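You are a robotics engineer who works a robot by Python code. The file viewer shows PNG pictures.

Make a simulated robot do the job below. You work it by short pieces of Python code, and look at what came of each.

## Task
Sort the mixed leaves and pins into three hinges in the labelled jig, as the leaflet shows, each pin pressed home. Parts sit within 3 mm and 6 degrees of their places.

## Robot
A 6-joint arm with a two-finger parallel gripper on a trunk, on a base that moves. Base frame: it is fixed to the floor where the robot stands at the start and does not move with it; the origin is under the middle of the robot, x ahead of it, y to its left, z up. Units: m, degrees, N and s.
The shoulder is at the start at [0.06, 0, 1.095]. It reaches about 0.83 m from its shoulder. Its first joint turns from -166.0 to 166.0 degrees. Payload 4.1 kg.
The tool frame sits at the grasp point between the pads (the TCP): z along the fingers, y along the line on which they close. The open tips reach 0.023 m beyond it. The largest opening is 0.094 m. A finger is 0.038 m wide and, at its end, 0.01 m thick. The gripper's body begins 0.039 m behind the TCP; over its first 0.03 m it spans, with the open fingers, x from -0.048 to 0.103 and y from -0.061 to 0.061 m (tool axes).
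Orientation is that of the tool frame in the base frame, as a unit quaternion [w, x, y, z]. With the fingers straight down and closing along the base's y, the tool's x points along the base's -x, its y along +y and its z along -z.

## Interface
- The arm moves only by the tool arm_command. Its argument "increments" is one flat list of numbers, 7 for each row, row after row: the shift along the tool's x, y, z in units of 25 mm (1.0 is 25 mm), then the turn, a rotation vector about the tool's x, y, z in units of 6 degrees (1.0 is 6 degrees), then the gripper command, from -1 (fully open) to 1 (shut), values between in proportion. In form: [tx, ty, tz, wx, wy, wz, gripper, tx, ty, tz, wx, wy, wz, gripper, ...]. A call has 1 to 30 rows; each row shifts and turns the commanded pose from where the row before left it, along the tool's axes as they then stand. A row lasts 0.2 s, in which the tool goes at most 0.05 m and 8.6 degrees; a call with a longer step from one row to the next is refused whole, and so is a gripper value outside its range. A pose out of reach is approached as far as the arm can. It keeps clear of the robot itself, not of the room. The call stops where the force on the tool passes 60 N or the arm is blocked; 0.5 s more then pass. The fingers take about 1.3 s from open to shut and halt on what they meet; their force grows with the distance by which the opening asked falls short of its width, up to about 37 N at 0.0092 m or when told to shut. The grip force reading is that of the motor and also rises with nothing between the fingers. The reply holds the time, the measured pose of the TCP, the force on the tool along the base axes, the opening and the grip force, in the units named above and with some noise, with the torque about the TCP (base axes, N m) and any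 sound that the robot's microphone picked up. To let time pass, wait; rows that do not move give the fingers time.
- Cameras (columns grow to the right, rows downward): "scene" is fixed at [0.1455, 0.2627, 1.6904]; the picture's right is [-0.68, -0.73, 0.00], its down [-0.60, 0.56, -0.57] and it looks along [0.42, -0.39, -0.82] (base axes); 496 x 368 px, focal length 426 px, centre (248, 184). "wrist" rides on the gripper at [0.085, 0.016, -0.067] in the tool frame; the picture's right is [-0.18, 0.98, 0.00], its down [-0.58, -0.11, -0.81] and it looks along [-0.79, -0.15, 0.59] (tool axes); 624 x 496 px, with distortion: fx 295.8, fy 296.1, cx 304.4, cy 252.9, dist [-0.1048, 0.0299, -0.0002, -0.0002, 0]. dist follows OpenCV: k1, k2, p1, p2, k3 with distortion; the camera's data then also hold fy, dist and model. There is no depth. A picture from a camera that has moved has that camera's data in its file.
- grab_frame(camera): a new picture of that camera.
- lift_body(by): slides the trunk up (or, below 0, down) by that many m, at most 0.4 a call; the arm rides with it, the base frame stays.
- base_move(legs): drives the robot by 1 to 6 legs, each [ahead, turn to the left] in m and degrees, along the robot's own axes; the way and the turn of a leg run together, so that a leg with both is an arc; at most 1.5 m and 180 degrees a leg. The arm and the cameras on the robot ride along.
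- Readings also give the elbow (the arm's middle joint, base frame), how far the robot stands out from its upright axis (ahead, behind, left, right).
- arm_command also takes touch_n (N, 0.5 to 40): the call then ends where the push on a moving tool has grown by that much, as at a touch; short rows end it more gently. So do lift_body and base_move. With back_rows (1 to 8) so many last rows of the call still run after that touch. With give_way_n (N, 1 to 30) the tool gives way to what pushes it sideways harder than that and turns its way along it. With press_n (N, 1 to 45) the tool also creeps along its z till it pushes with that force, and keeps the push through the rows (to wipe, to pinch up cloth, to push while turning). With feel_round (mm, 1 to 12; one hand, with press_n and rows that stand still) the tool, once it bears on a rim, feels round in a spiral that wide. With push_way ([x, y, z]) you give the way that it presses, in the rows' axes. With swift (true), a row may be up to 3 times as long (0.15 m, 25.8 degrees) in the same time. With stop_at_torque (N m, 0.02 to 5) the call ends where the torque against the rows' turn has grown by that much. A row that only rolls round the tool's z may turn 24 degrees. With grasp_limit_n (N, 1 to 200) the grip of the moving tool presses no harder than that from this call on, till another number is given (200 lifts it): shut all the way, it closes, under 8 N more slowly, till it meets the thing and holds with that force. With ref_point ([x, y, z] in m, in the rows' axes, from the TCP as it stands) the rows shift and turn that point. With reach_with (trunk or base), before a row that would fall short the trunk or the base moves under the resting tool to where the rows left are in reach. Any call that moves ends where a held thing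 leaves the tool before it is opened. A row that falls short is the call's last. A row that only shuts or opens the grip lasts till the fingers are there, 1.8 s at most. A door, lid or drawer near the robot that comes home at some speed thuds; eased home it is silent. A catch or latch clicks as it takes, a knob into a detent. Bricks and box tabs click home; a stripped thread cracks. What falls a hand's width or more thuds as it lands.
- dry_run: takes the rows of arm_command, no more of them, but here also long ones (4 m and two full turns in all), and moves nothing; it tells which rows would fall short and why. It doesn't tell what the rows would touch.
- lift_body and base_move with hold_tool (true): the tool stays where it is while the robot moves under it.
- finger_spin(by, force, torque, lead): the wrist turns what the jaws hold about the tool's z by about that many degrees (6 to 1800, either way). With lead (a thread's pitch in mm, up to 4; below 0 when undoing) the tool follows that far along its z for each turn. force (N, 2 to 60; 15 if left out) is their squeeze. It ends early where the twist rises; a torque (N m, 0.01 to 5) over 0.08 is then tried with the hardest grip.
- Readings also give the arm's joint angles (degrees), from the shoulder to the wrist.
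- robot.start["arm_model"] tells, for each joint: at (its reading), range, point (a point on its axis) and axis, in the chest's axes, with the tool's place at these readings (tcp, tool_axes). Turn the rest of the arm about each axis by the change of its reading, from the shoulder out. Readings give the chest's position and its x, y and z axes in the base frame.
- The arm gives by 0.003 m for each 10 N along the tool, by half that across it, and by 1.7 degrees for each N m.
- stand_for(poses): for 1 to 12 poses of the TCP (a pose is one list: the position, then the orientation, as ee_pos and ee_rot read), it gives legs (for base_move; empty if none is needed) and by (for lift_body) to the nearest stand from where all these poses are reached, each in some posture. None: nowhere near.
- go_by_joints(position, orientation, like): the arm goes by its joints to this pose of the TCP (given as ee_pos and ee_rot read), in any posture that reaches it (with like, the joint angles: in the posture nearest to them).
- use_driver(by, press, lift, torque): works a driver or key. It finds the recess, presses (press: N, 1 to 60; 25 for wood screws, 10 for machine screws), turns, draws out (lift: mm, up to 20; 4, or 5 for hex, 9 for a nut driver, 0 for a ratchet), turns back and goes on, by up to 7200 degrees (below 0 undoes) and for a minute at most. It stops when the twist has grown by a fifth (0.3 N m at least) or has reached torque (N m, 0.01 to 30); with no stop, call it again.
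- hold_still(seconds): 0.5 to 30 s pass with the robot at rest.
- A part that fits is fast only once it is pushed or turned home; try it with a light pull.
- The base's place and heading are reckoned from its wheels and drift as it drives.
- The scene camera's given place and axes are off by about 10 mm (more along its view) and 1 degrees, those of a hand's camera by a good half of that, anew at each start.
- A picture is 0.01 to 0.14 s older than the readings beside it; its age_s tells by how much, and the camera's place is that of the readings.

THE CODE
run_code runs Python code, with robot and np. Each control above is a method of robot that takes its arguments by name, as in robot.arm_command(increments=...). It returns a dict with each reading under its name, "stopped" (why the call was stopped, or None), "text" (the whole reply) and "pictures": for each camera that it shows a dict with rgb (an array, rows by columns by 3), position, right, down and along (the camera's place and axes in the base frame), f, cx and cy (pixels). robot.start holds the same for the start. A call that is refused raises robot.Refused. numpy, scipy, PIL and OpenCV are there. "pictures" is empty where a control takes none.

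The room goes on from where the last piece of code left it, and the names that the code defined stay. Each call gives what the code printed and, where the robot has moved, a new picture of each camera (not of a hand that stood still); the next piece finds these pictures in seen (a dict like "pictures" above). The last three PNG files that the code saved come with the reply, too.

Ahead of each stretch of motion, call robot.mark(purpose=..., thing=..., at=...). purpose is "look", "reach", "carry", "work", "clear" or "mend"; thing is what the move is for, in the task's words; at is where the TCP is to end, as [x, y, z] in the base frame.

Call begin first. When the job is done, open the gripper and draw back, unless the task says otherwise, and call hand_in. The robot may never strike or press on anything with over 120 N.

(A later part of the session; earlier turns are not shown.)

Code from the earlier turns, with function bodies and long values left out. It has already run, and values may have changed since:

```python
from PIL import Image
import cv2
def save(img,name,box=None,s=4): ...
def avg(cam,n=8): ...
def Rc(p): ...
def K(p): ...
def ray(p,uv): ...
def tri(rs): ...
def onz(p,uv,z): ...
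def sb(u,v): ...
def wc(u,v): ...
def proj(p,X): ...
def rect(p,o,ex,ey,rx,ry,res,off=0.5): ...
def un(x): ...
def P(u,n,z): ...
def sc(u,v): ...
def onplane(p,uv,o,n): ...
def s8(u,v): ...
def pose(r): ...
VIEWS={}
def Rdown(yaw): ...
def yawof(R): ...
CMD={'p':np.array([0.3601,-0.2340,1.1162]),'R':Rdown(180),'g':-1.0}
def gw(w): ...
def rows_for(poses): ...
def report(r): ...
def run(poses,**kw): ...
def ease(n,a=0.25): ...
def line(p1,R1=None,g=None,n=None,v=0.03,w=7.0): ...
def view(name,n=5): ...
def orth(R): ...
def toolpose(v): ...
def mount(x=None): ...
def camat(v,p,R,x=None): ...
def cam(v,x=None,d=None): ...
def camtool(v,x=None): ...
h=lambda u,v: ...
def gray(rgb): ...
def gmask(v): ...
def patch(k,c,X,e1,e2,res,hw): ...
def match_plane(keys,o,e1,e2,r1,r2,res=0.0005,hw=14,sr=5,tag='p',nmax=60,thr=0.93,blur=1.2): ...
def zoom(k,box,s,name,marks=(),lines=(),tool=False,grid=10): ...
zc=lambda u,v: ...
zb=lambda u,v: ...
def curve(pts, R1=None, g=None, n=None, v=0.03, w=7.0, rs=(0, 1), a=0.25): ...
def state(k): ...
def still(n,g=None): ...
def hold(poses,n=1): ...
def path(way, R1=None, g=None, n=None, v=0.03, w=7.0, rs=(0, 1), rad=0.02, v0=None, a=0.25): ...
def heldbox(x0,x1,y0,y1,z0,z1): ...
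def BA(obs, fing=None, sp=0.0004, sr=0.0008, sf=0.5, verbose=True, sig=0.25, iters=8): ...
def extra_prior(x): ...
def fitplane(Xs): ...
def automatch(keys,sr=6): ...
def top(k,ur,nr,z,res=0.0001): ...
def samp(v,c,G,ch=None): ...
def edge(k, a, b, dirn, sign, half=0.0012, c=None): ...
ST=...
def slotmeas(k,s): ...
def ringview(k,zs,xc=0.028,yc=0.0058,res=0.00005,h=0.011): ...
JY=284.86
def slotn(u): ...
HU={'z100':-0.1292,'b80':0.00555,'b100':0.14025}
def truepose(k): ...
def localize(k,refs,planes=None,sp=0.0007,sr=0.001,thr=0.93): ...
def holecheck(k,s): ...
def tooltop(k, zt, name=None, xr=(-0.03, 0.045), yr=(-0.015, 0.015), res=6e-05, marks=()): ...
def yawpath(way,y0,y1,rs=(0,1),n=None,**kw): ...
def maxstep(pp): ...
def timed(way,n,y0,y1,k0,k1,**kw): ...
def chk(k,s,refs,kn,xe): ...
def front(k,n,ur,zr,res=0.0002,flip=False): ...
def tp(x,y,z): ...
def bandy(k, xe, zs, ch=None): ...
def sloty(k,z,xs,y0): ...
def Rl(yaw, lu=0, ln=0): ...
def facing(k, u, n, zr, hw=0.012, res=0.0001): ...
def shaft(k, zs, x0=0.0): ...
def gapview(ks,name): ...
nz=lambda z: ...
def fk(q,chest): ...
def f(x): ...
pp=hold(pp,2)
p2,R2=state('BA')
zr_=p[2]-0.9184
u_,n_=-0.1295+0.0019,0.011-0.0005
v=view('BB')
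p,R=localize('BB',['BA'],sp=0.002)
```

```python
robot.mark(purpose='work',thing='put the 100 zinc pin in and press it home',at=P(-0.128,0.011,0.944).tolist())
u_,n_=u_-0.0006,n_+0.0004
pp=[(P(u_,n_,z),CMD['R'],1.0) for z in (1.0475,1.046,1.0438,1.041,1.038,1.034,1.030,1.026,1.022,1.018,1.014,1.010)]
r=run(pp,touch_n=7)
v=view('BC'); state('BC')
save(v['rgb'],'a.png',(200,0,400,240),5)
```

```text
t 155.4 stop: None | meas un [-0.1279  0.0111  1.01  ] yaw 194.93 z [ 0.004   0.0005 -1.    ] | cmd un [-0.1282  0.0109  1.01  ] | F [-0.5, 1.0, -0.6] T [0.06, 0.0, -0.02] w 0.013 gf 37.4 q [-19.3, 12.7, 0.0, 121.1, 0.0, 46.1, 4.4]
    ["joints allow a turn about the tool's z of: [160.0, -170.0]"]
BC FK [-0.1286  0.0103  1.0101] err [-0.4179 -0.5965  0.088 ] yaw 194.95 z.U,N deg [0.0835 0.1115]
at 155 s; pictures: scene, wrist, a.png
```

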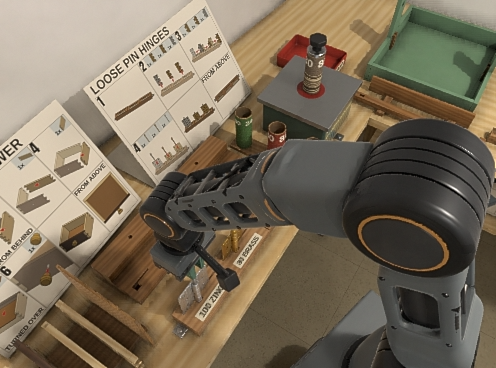

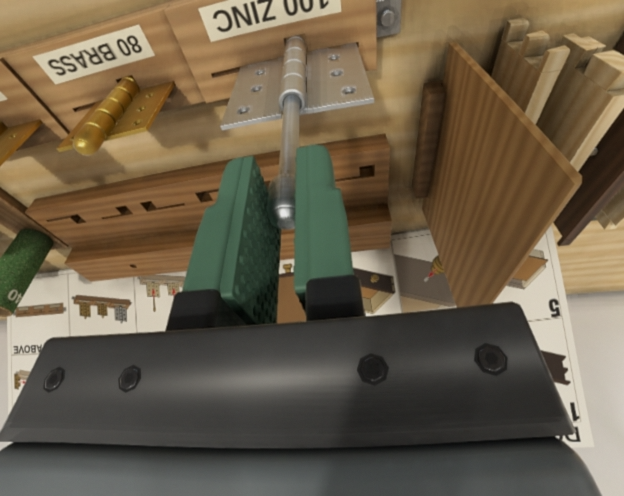

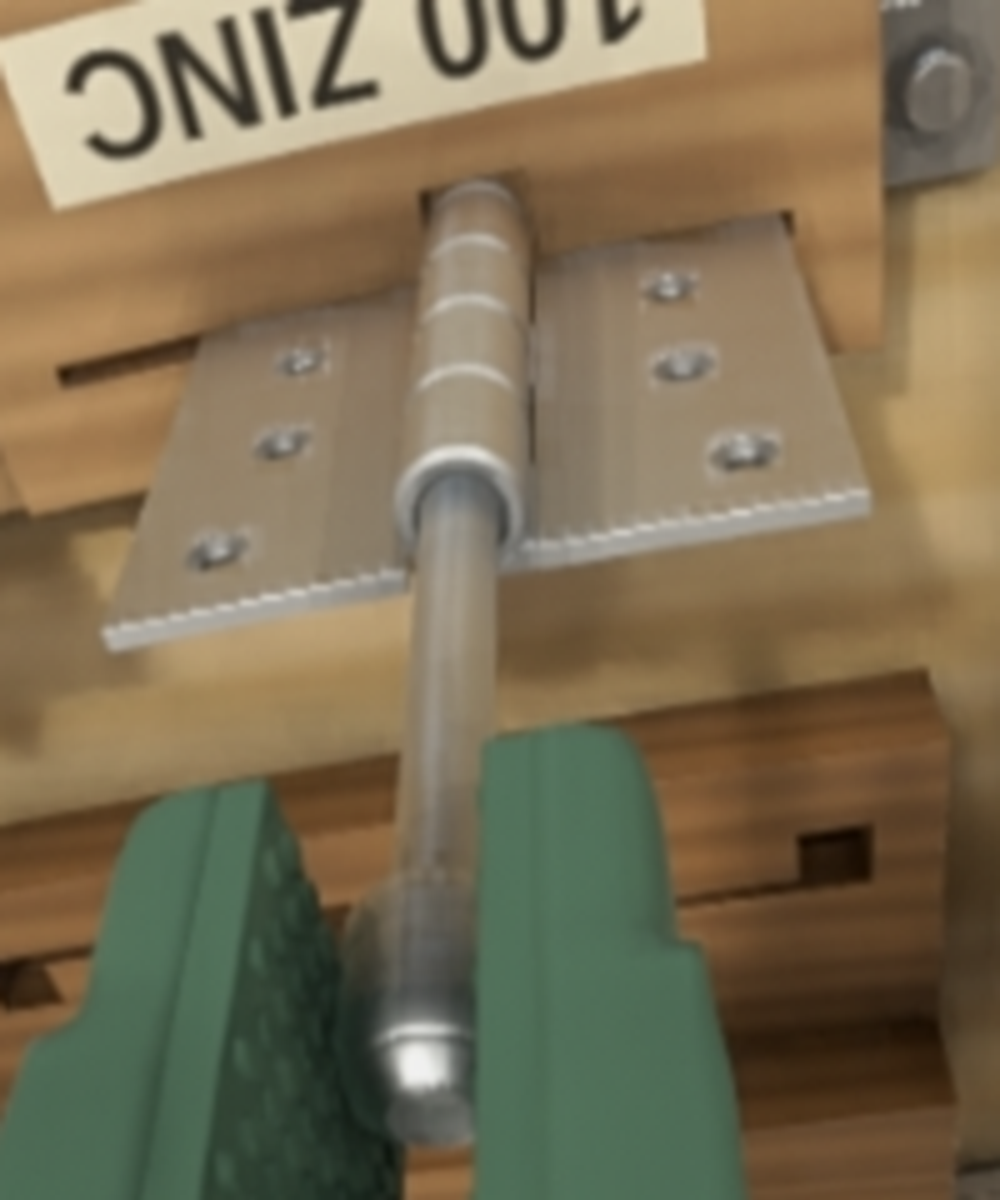

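```python
zs=list(np.linspace(1.007,0.950,19))+[0.9475,0.945,0.943,0.941,0.9394,0.938,0.937]
pp=[(P(u_,n_,z),CMD['R'],1.0) for z in zs]
r=run(hold(pp,1),touch_n=26)
v=view('BD'); state('BD')
gapview(['AR','BD'],'a.png')
```

```text
t 161.0 stop: None | meas un [-0.129   0.0113  0.9451] yaw 194.93 z [ 0.0079  0.001  -1.    ] | cmd un [-0.1282  0.0109  0.937 ] | F [-0.2, 1.2, 19.7] T [0.02, -0.02, 0.01] w 0.013 gf 37.2 q [-19.4, 21.5, 0.0, 123.1, -0.1, 35.0, 4.6]
    ["joints allow a turn about the tool's z of: [160.0, -170.0]", 'heard: snap']
BD FK [-0.1289  0.0107  0.9451] err [-0.6753 -0.1508  8.0838] yaw 194.84 z.U,N deg [0.0777 0.5145]
at 161 s; pictures: scene, wrist, a.png
```

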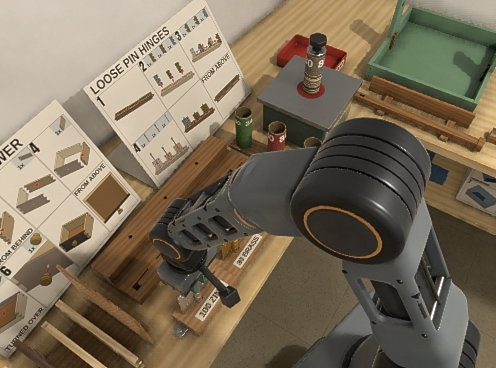

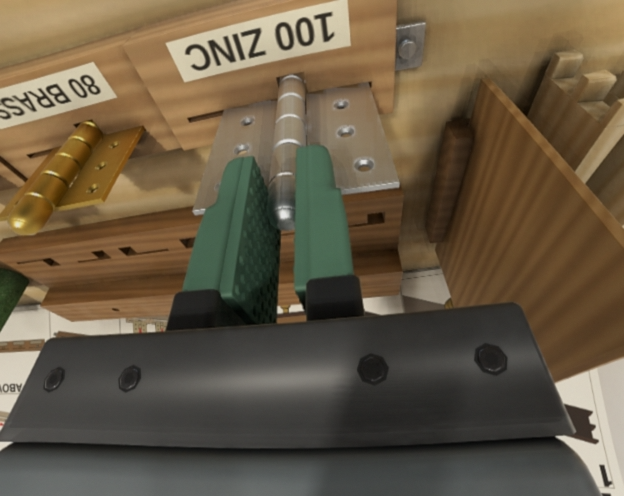

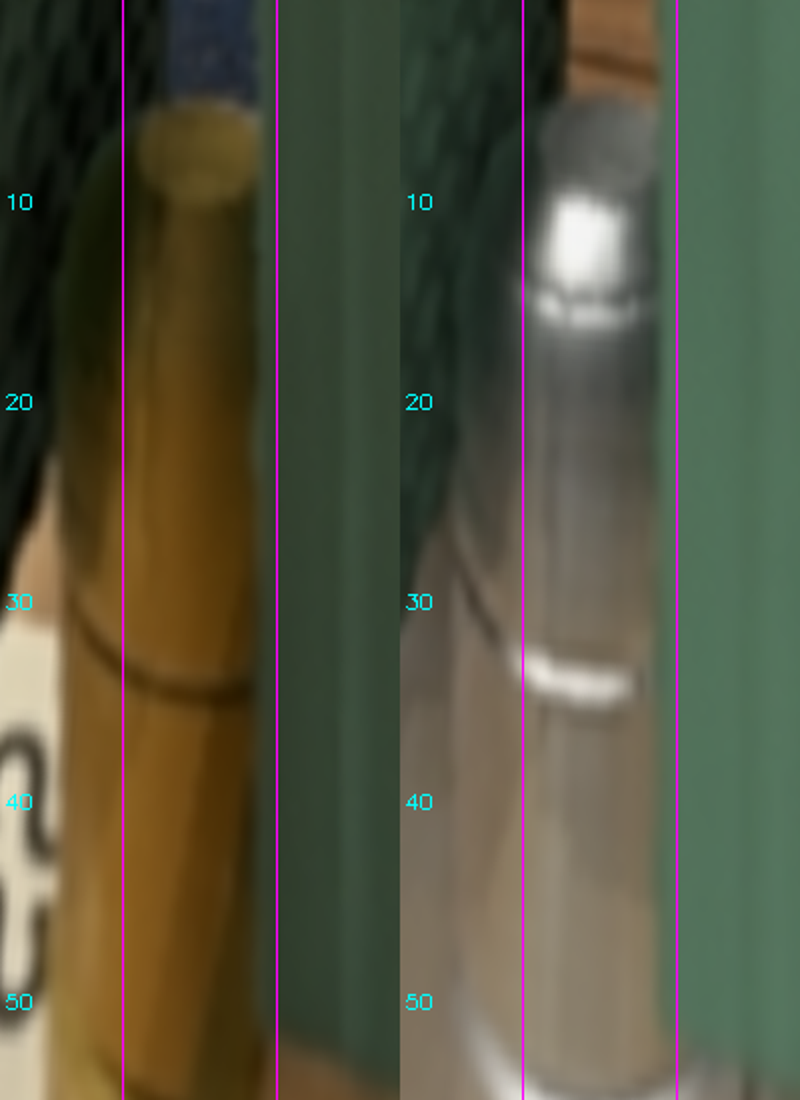

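```python
robot.mark(purpose='work',thing='light pull on the 100 zinc pin',at=P(u_,n_,0.948).tolist())
pp=[(P(u_,n_,z),CMD['R'],1.0) for z in (0.941,0.9447,0.947,0.9485)]
r=run(hold(pp,3))
v=view('BE'); state('BE')
gapview(['BD','BE'],'a.png')
```

```text
t 162.5 stop: None | meas un [-0.1273  0.0105  0.9471] yaw 194.82 z [ 0.0017  0.0022 -1.    ] | cmd un [-0.1282  0.0109  0.9485] | F [0.3, 1.8, -3.6] T [0.19, -0.01, -0.01] w 0.013 gf 36.7 q [-19.1, 21.0, 0.0, 123.2, 0.4, 35.6, 4.0]
    ['mean force: [0.32, 1.45, -3.63]', "joints allow a turn about the tool's z of: [160.0, -170.0]"]
BE FK [-0.1277  0.0099  0.9465] err [ 0.5092 -1.0284 -1.9639] yaw 194.89 z.U,N deg [-0.1542  0.1887]
at 163 s; pictures: scene, wrist, a.png
```

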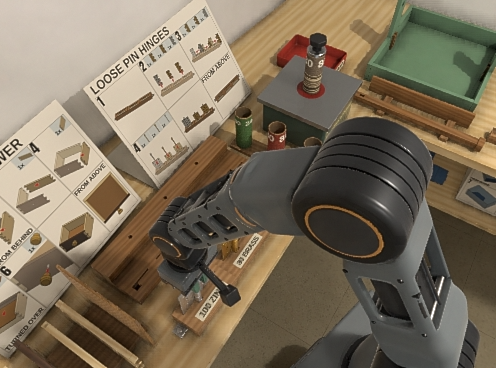

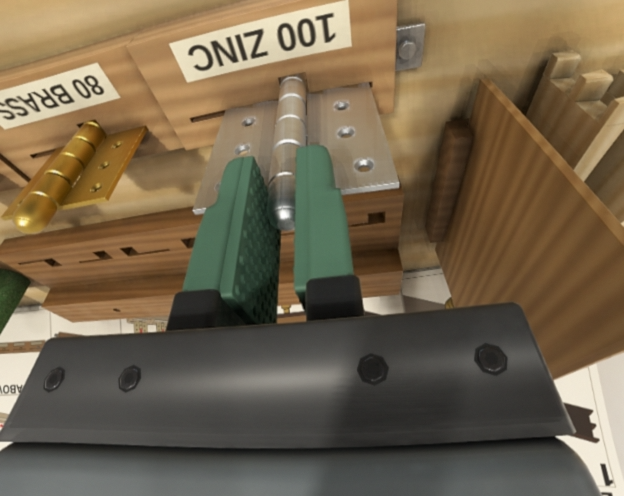

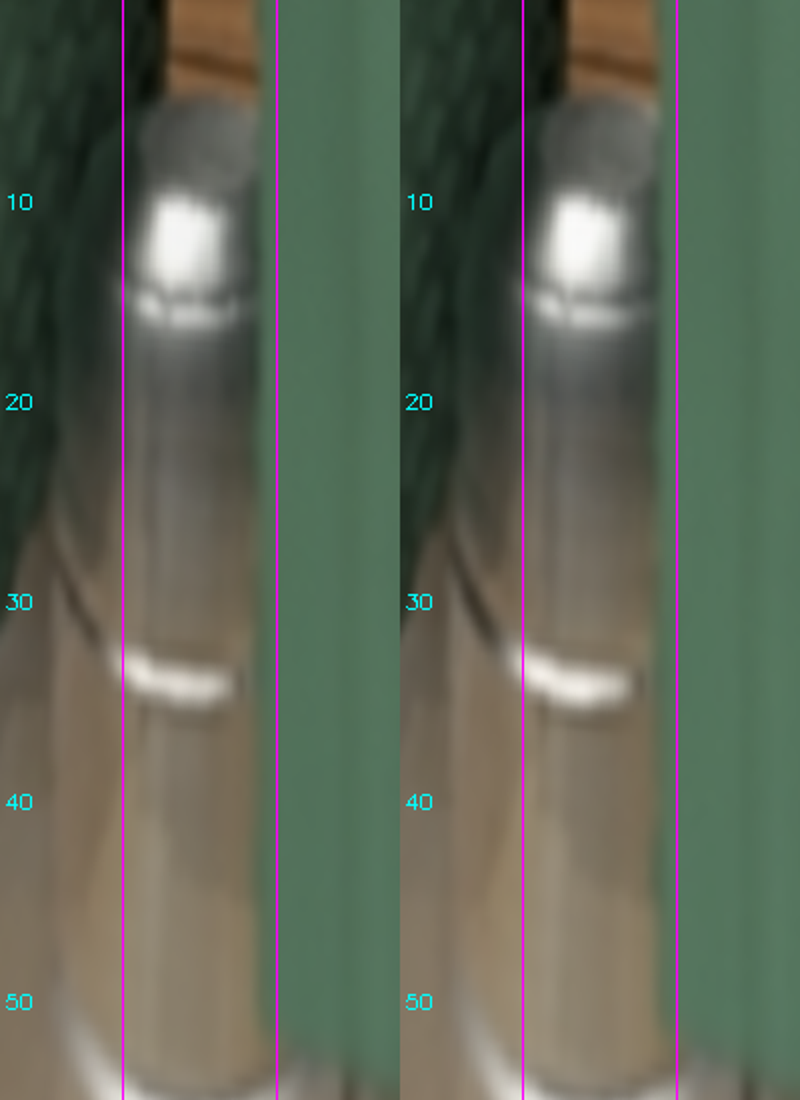

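```python
r=run(hold([(P(u_,n_,z),CMD['R'],1.0) for z in (0.9465,0.9447,0.9435)],1))
robot.mark(purpose='clear',thing='finished hinges',at=P(0.0,-0.06,1.06).tolist())
r=run(still(1,gw(0.04)))
pp=path([P(u_,n_,1.0),P(0.0,-0.06,1.06)],g=-1.0,v=0.032,rad=0.025,a=0.3)
d=robot.dry_run(increments=rows_for(pp))['text']; print(d)
if d.startswith('every'):
    r=run(hold(pp,1))
    v=view('BF',8); state('BF'); save(v['rgb'],'a.png',None,2.5)
    SB=avg('scene',6); save(SB['rgb'],'b.png',None,3)
```

```text
t 163.4 stop: None | meas un [-0.1289  0.0119  0.9451] yaw 194.82 z [ 0.002   0.0003 -1.    ] | cmd un [-0.1282  0.0109  0.9435] | F [-0.5, 0.5, 5.6] T [0.0, 0.1, -0.01] w 0.013 gf 36.7 q [-19.4, 21.5, 0.0, 123.0, -0.1, 35.5, 4.5]
    ["joints allow a turn about the tool's z of: [160.0, -170.0]"]
t 164.8 stop: None | meas un [-0.1291  0.0119  0.945 ] yaw 194.82 z [ 0.002   0.0003 -1.    ] | cmd un [-0.1282  0.0109  0.9435] | F [0.3, 0.8, 0.2] T [0.01, -0.01, -0.01] w 0.0398 gf 0.0 q [-19.4, 21.4, 0.0, 123.0, -0.2, 35.5, 4.7]
    ['mean force: [-0.1, 0.26, 0.13]', "joints allow a turn about the tool's z of: [160.0, -170.0]"]
every row is in reach
t 167.1 stop: None | meas un [-0.0012 -0.0612  1.0604] yaw 194.82 z [ 0.004   0.0005 -1.    ] | cmd un [-0.   -0.06  1.06] | F [-0.2, -0.3, -0.3] T [-0.02, -0.02, -0.02] w 0.094 gf 0.0 q [3.4, -2.1, 0.0, 129.2, 0.0, 52.8, -18.3]
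    ["joints allow a turn about the tool's z of: [190.0, -150.0]"]
BF FK [-0.0006 -0.0617  1.0602] err [-0.5883 -1.6522  0.1883] yaw 194.94 z.U,N deg [0.1143 0.3086]
at 167 s; pictures: scene, wrist, a.png, b.png
```

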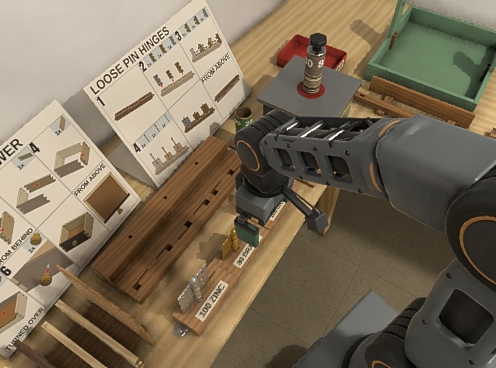

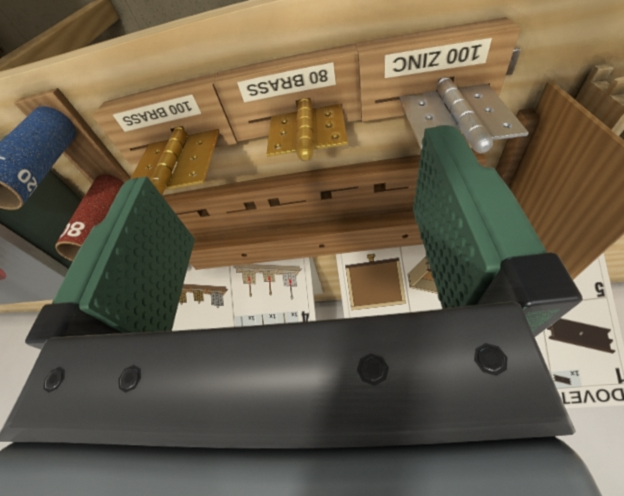

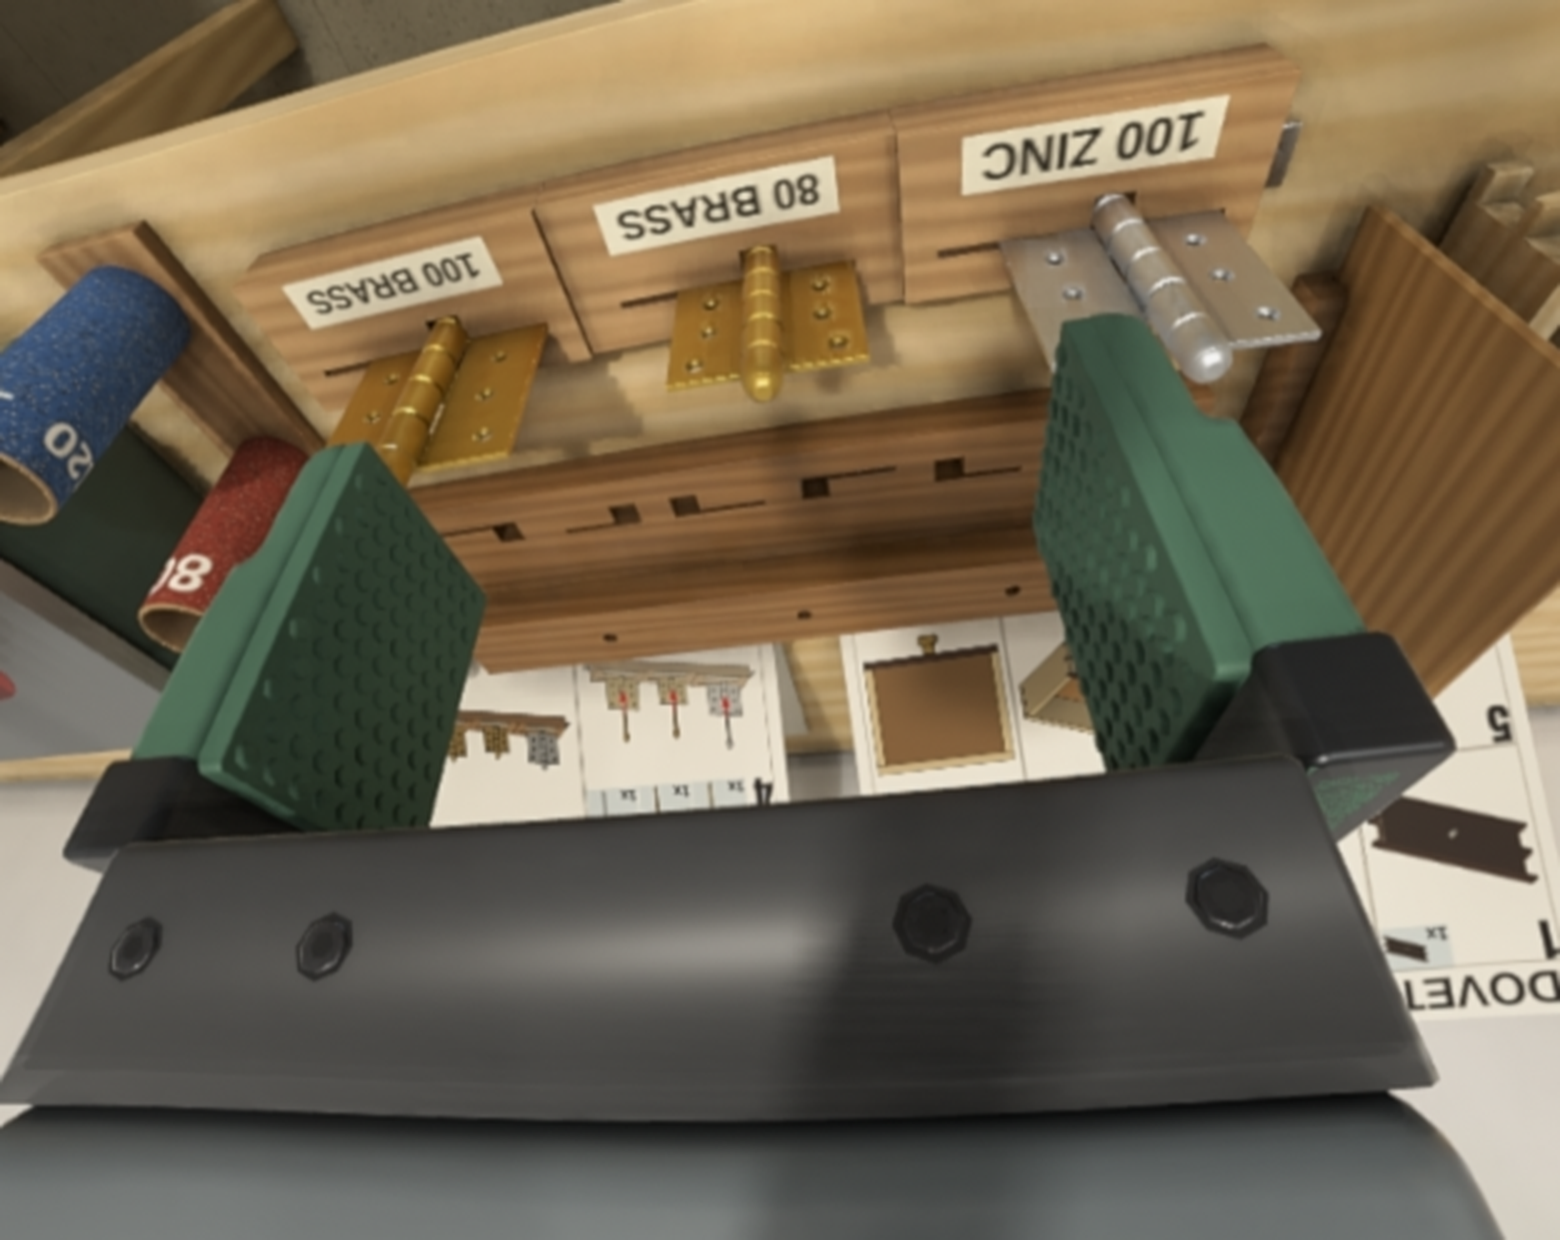

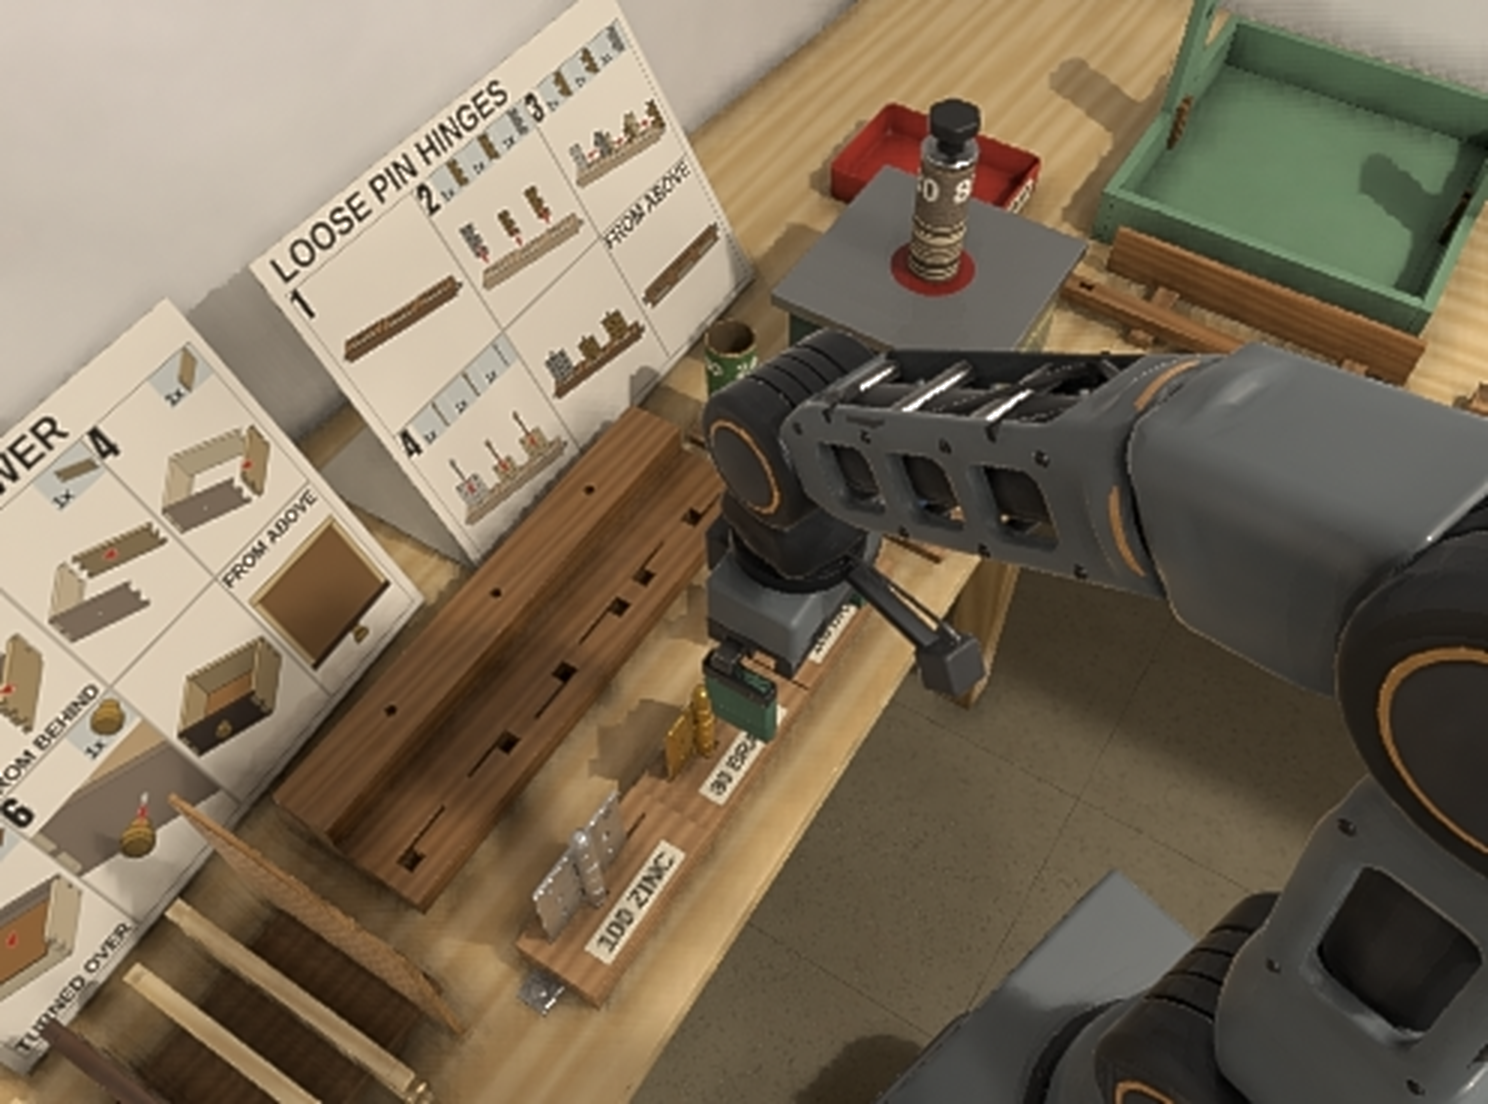

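```python
p,R=localize('BF',['A','start','F'],thr=0.88,sp=0.002)
im=front('BF',0.0163,(-0.185,0.195),(0.825,0.945),0.00022)
for s_,H,Wd in(('z100',.1,.0425),('b80',.08,.0363),('b100',.1,.0425)):
    f=lambda u,z:(int((u+0.185)/0.00022),int((0.945-z)/0.00022))
    cv2.rectangle(im,f(HU[s_]-Wd,0.8186+H),f(HU[s_]+Wd,ST[s_]['z']),(255,0,255),1)
Image.fromarray(im).save('a.png')
```

```text
BF loc n=121 med 0.16 TCP [  -1.395   -60.8741 1058.3722] vs cmd [-1.395  -0.8741 -1.6278] yaw 195.00 lean U,N [0.0358 0.3133]
at 167 s; pictures: a.png
```

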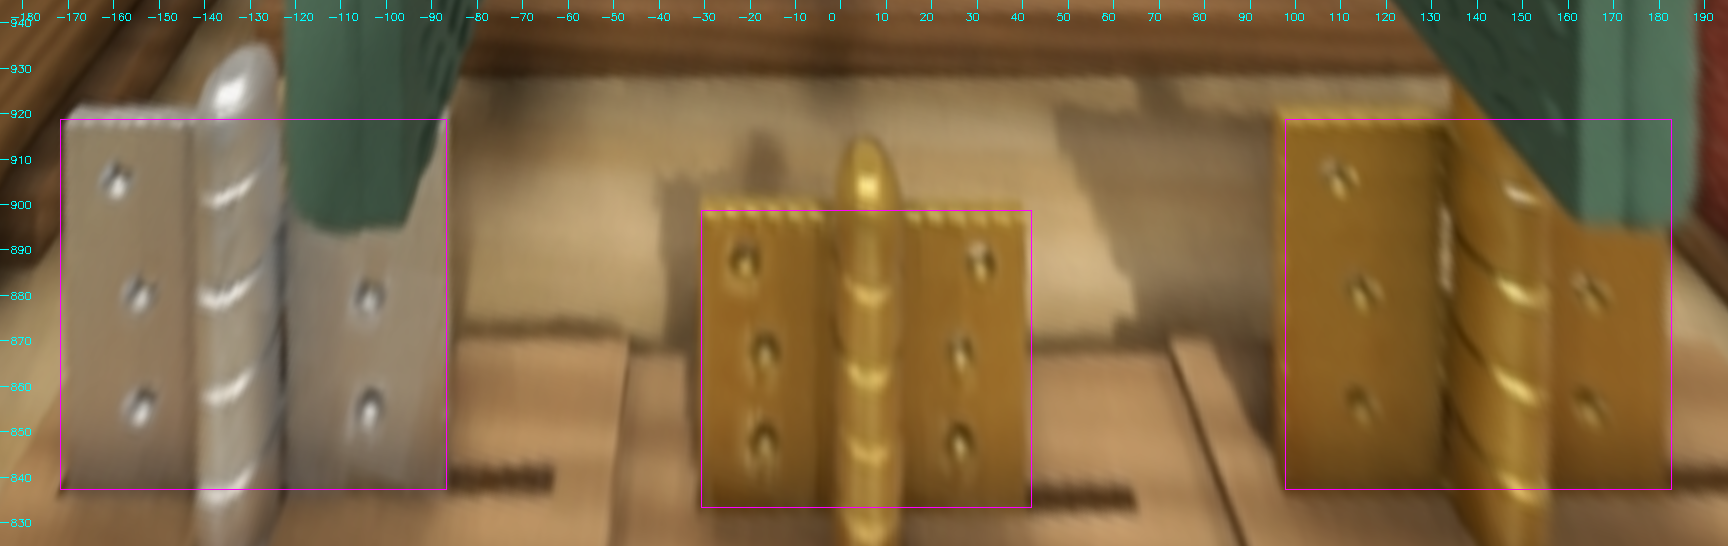

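Request:
hand_in()

```text
Handed in.
```

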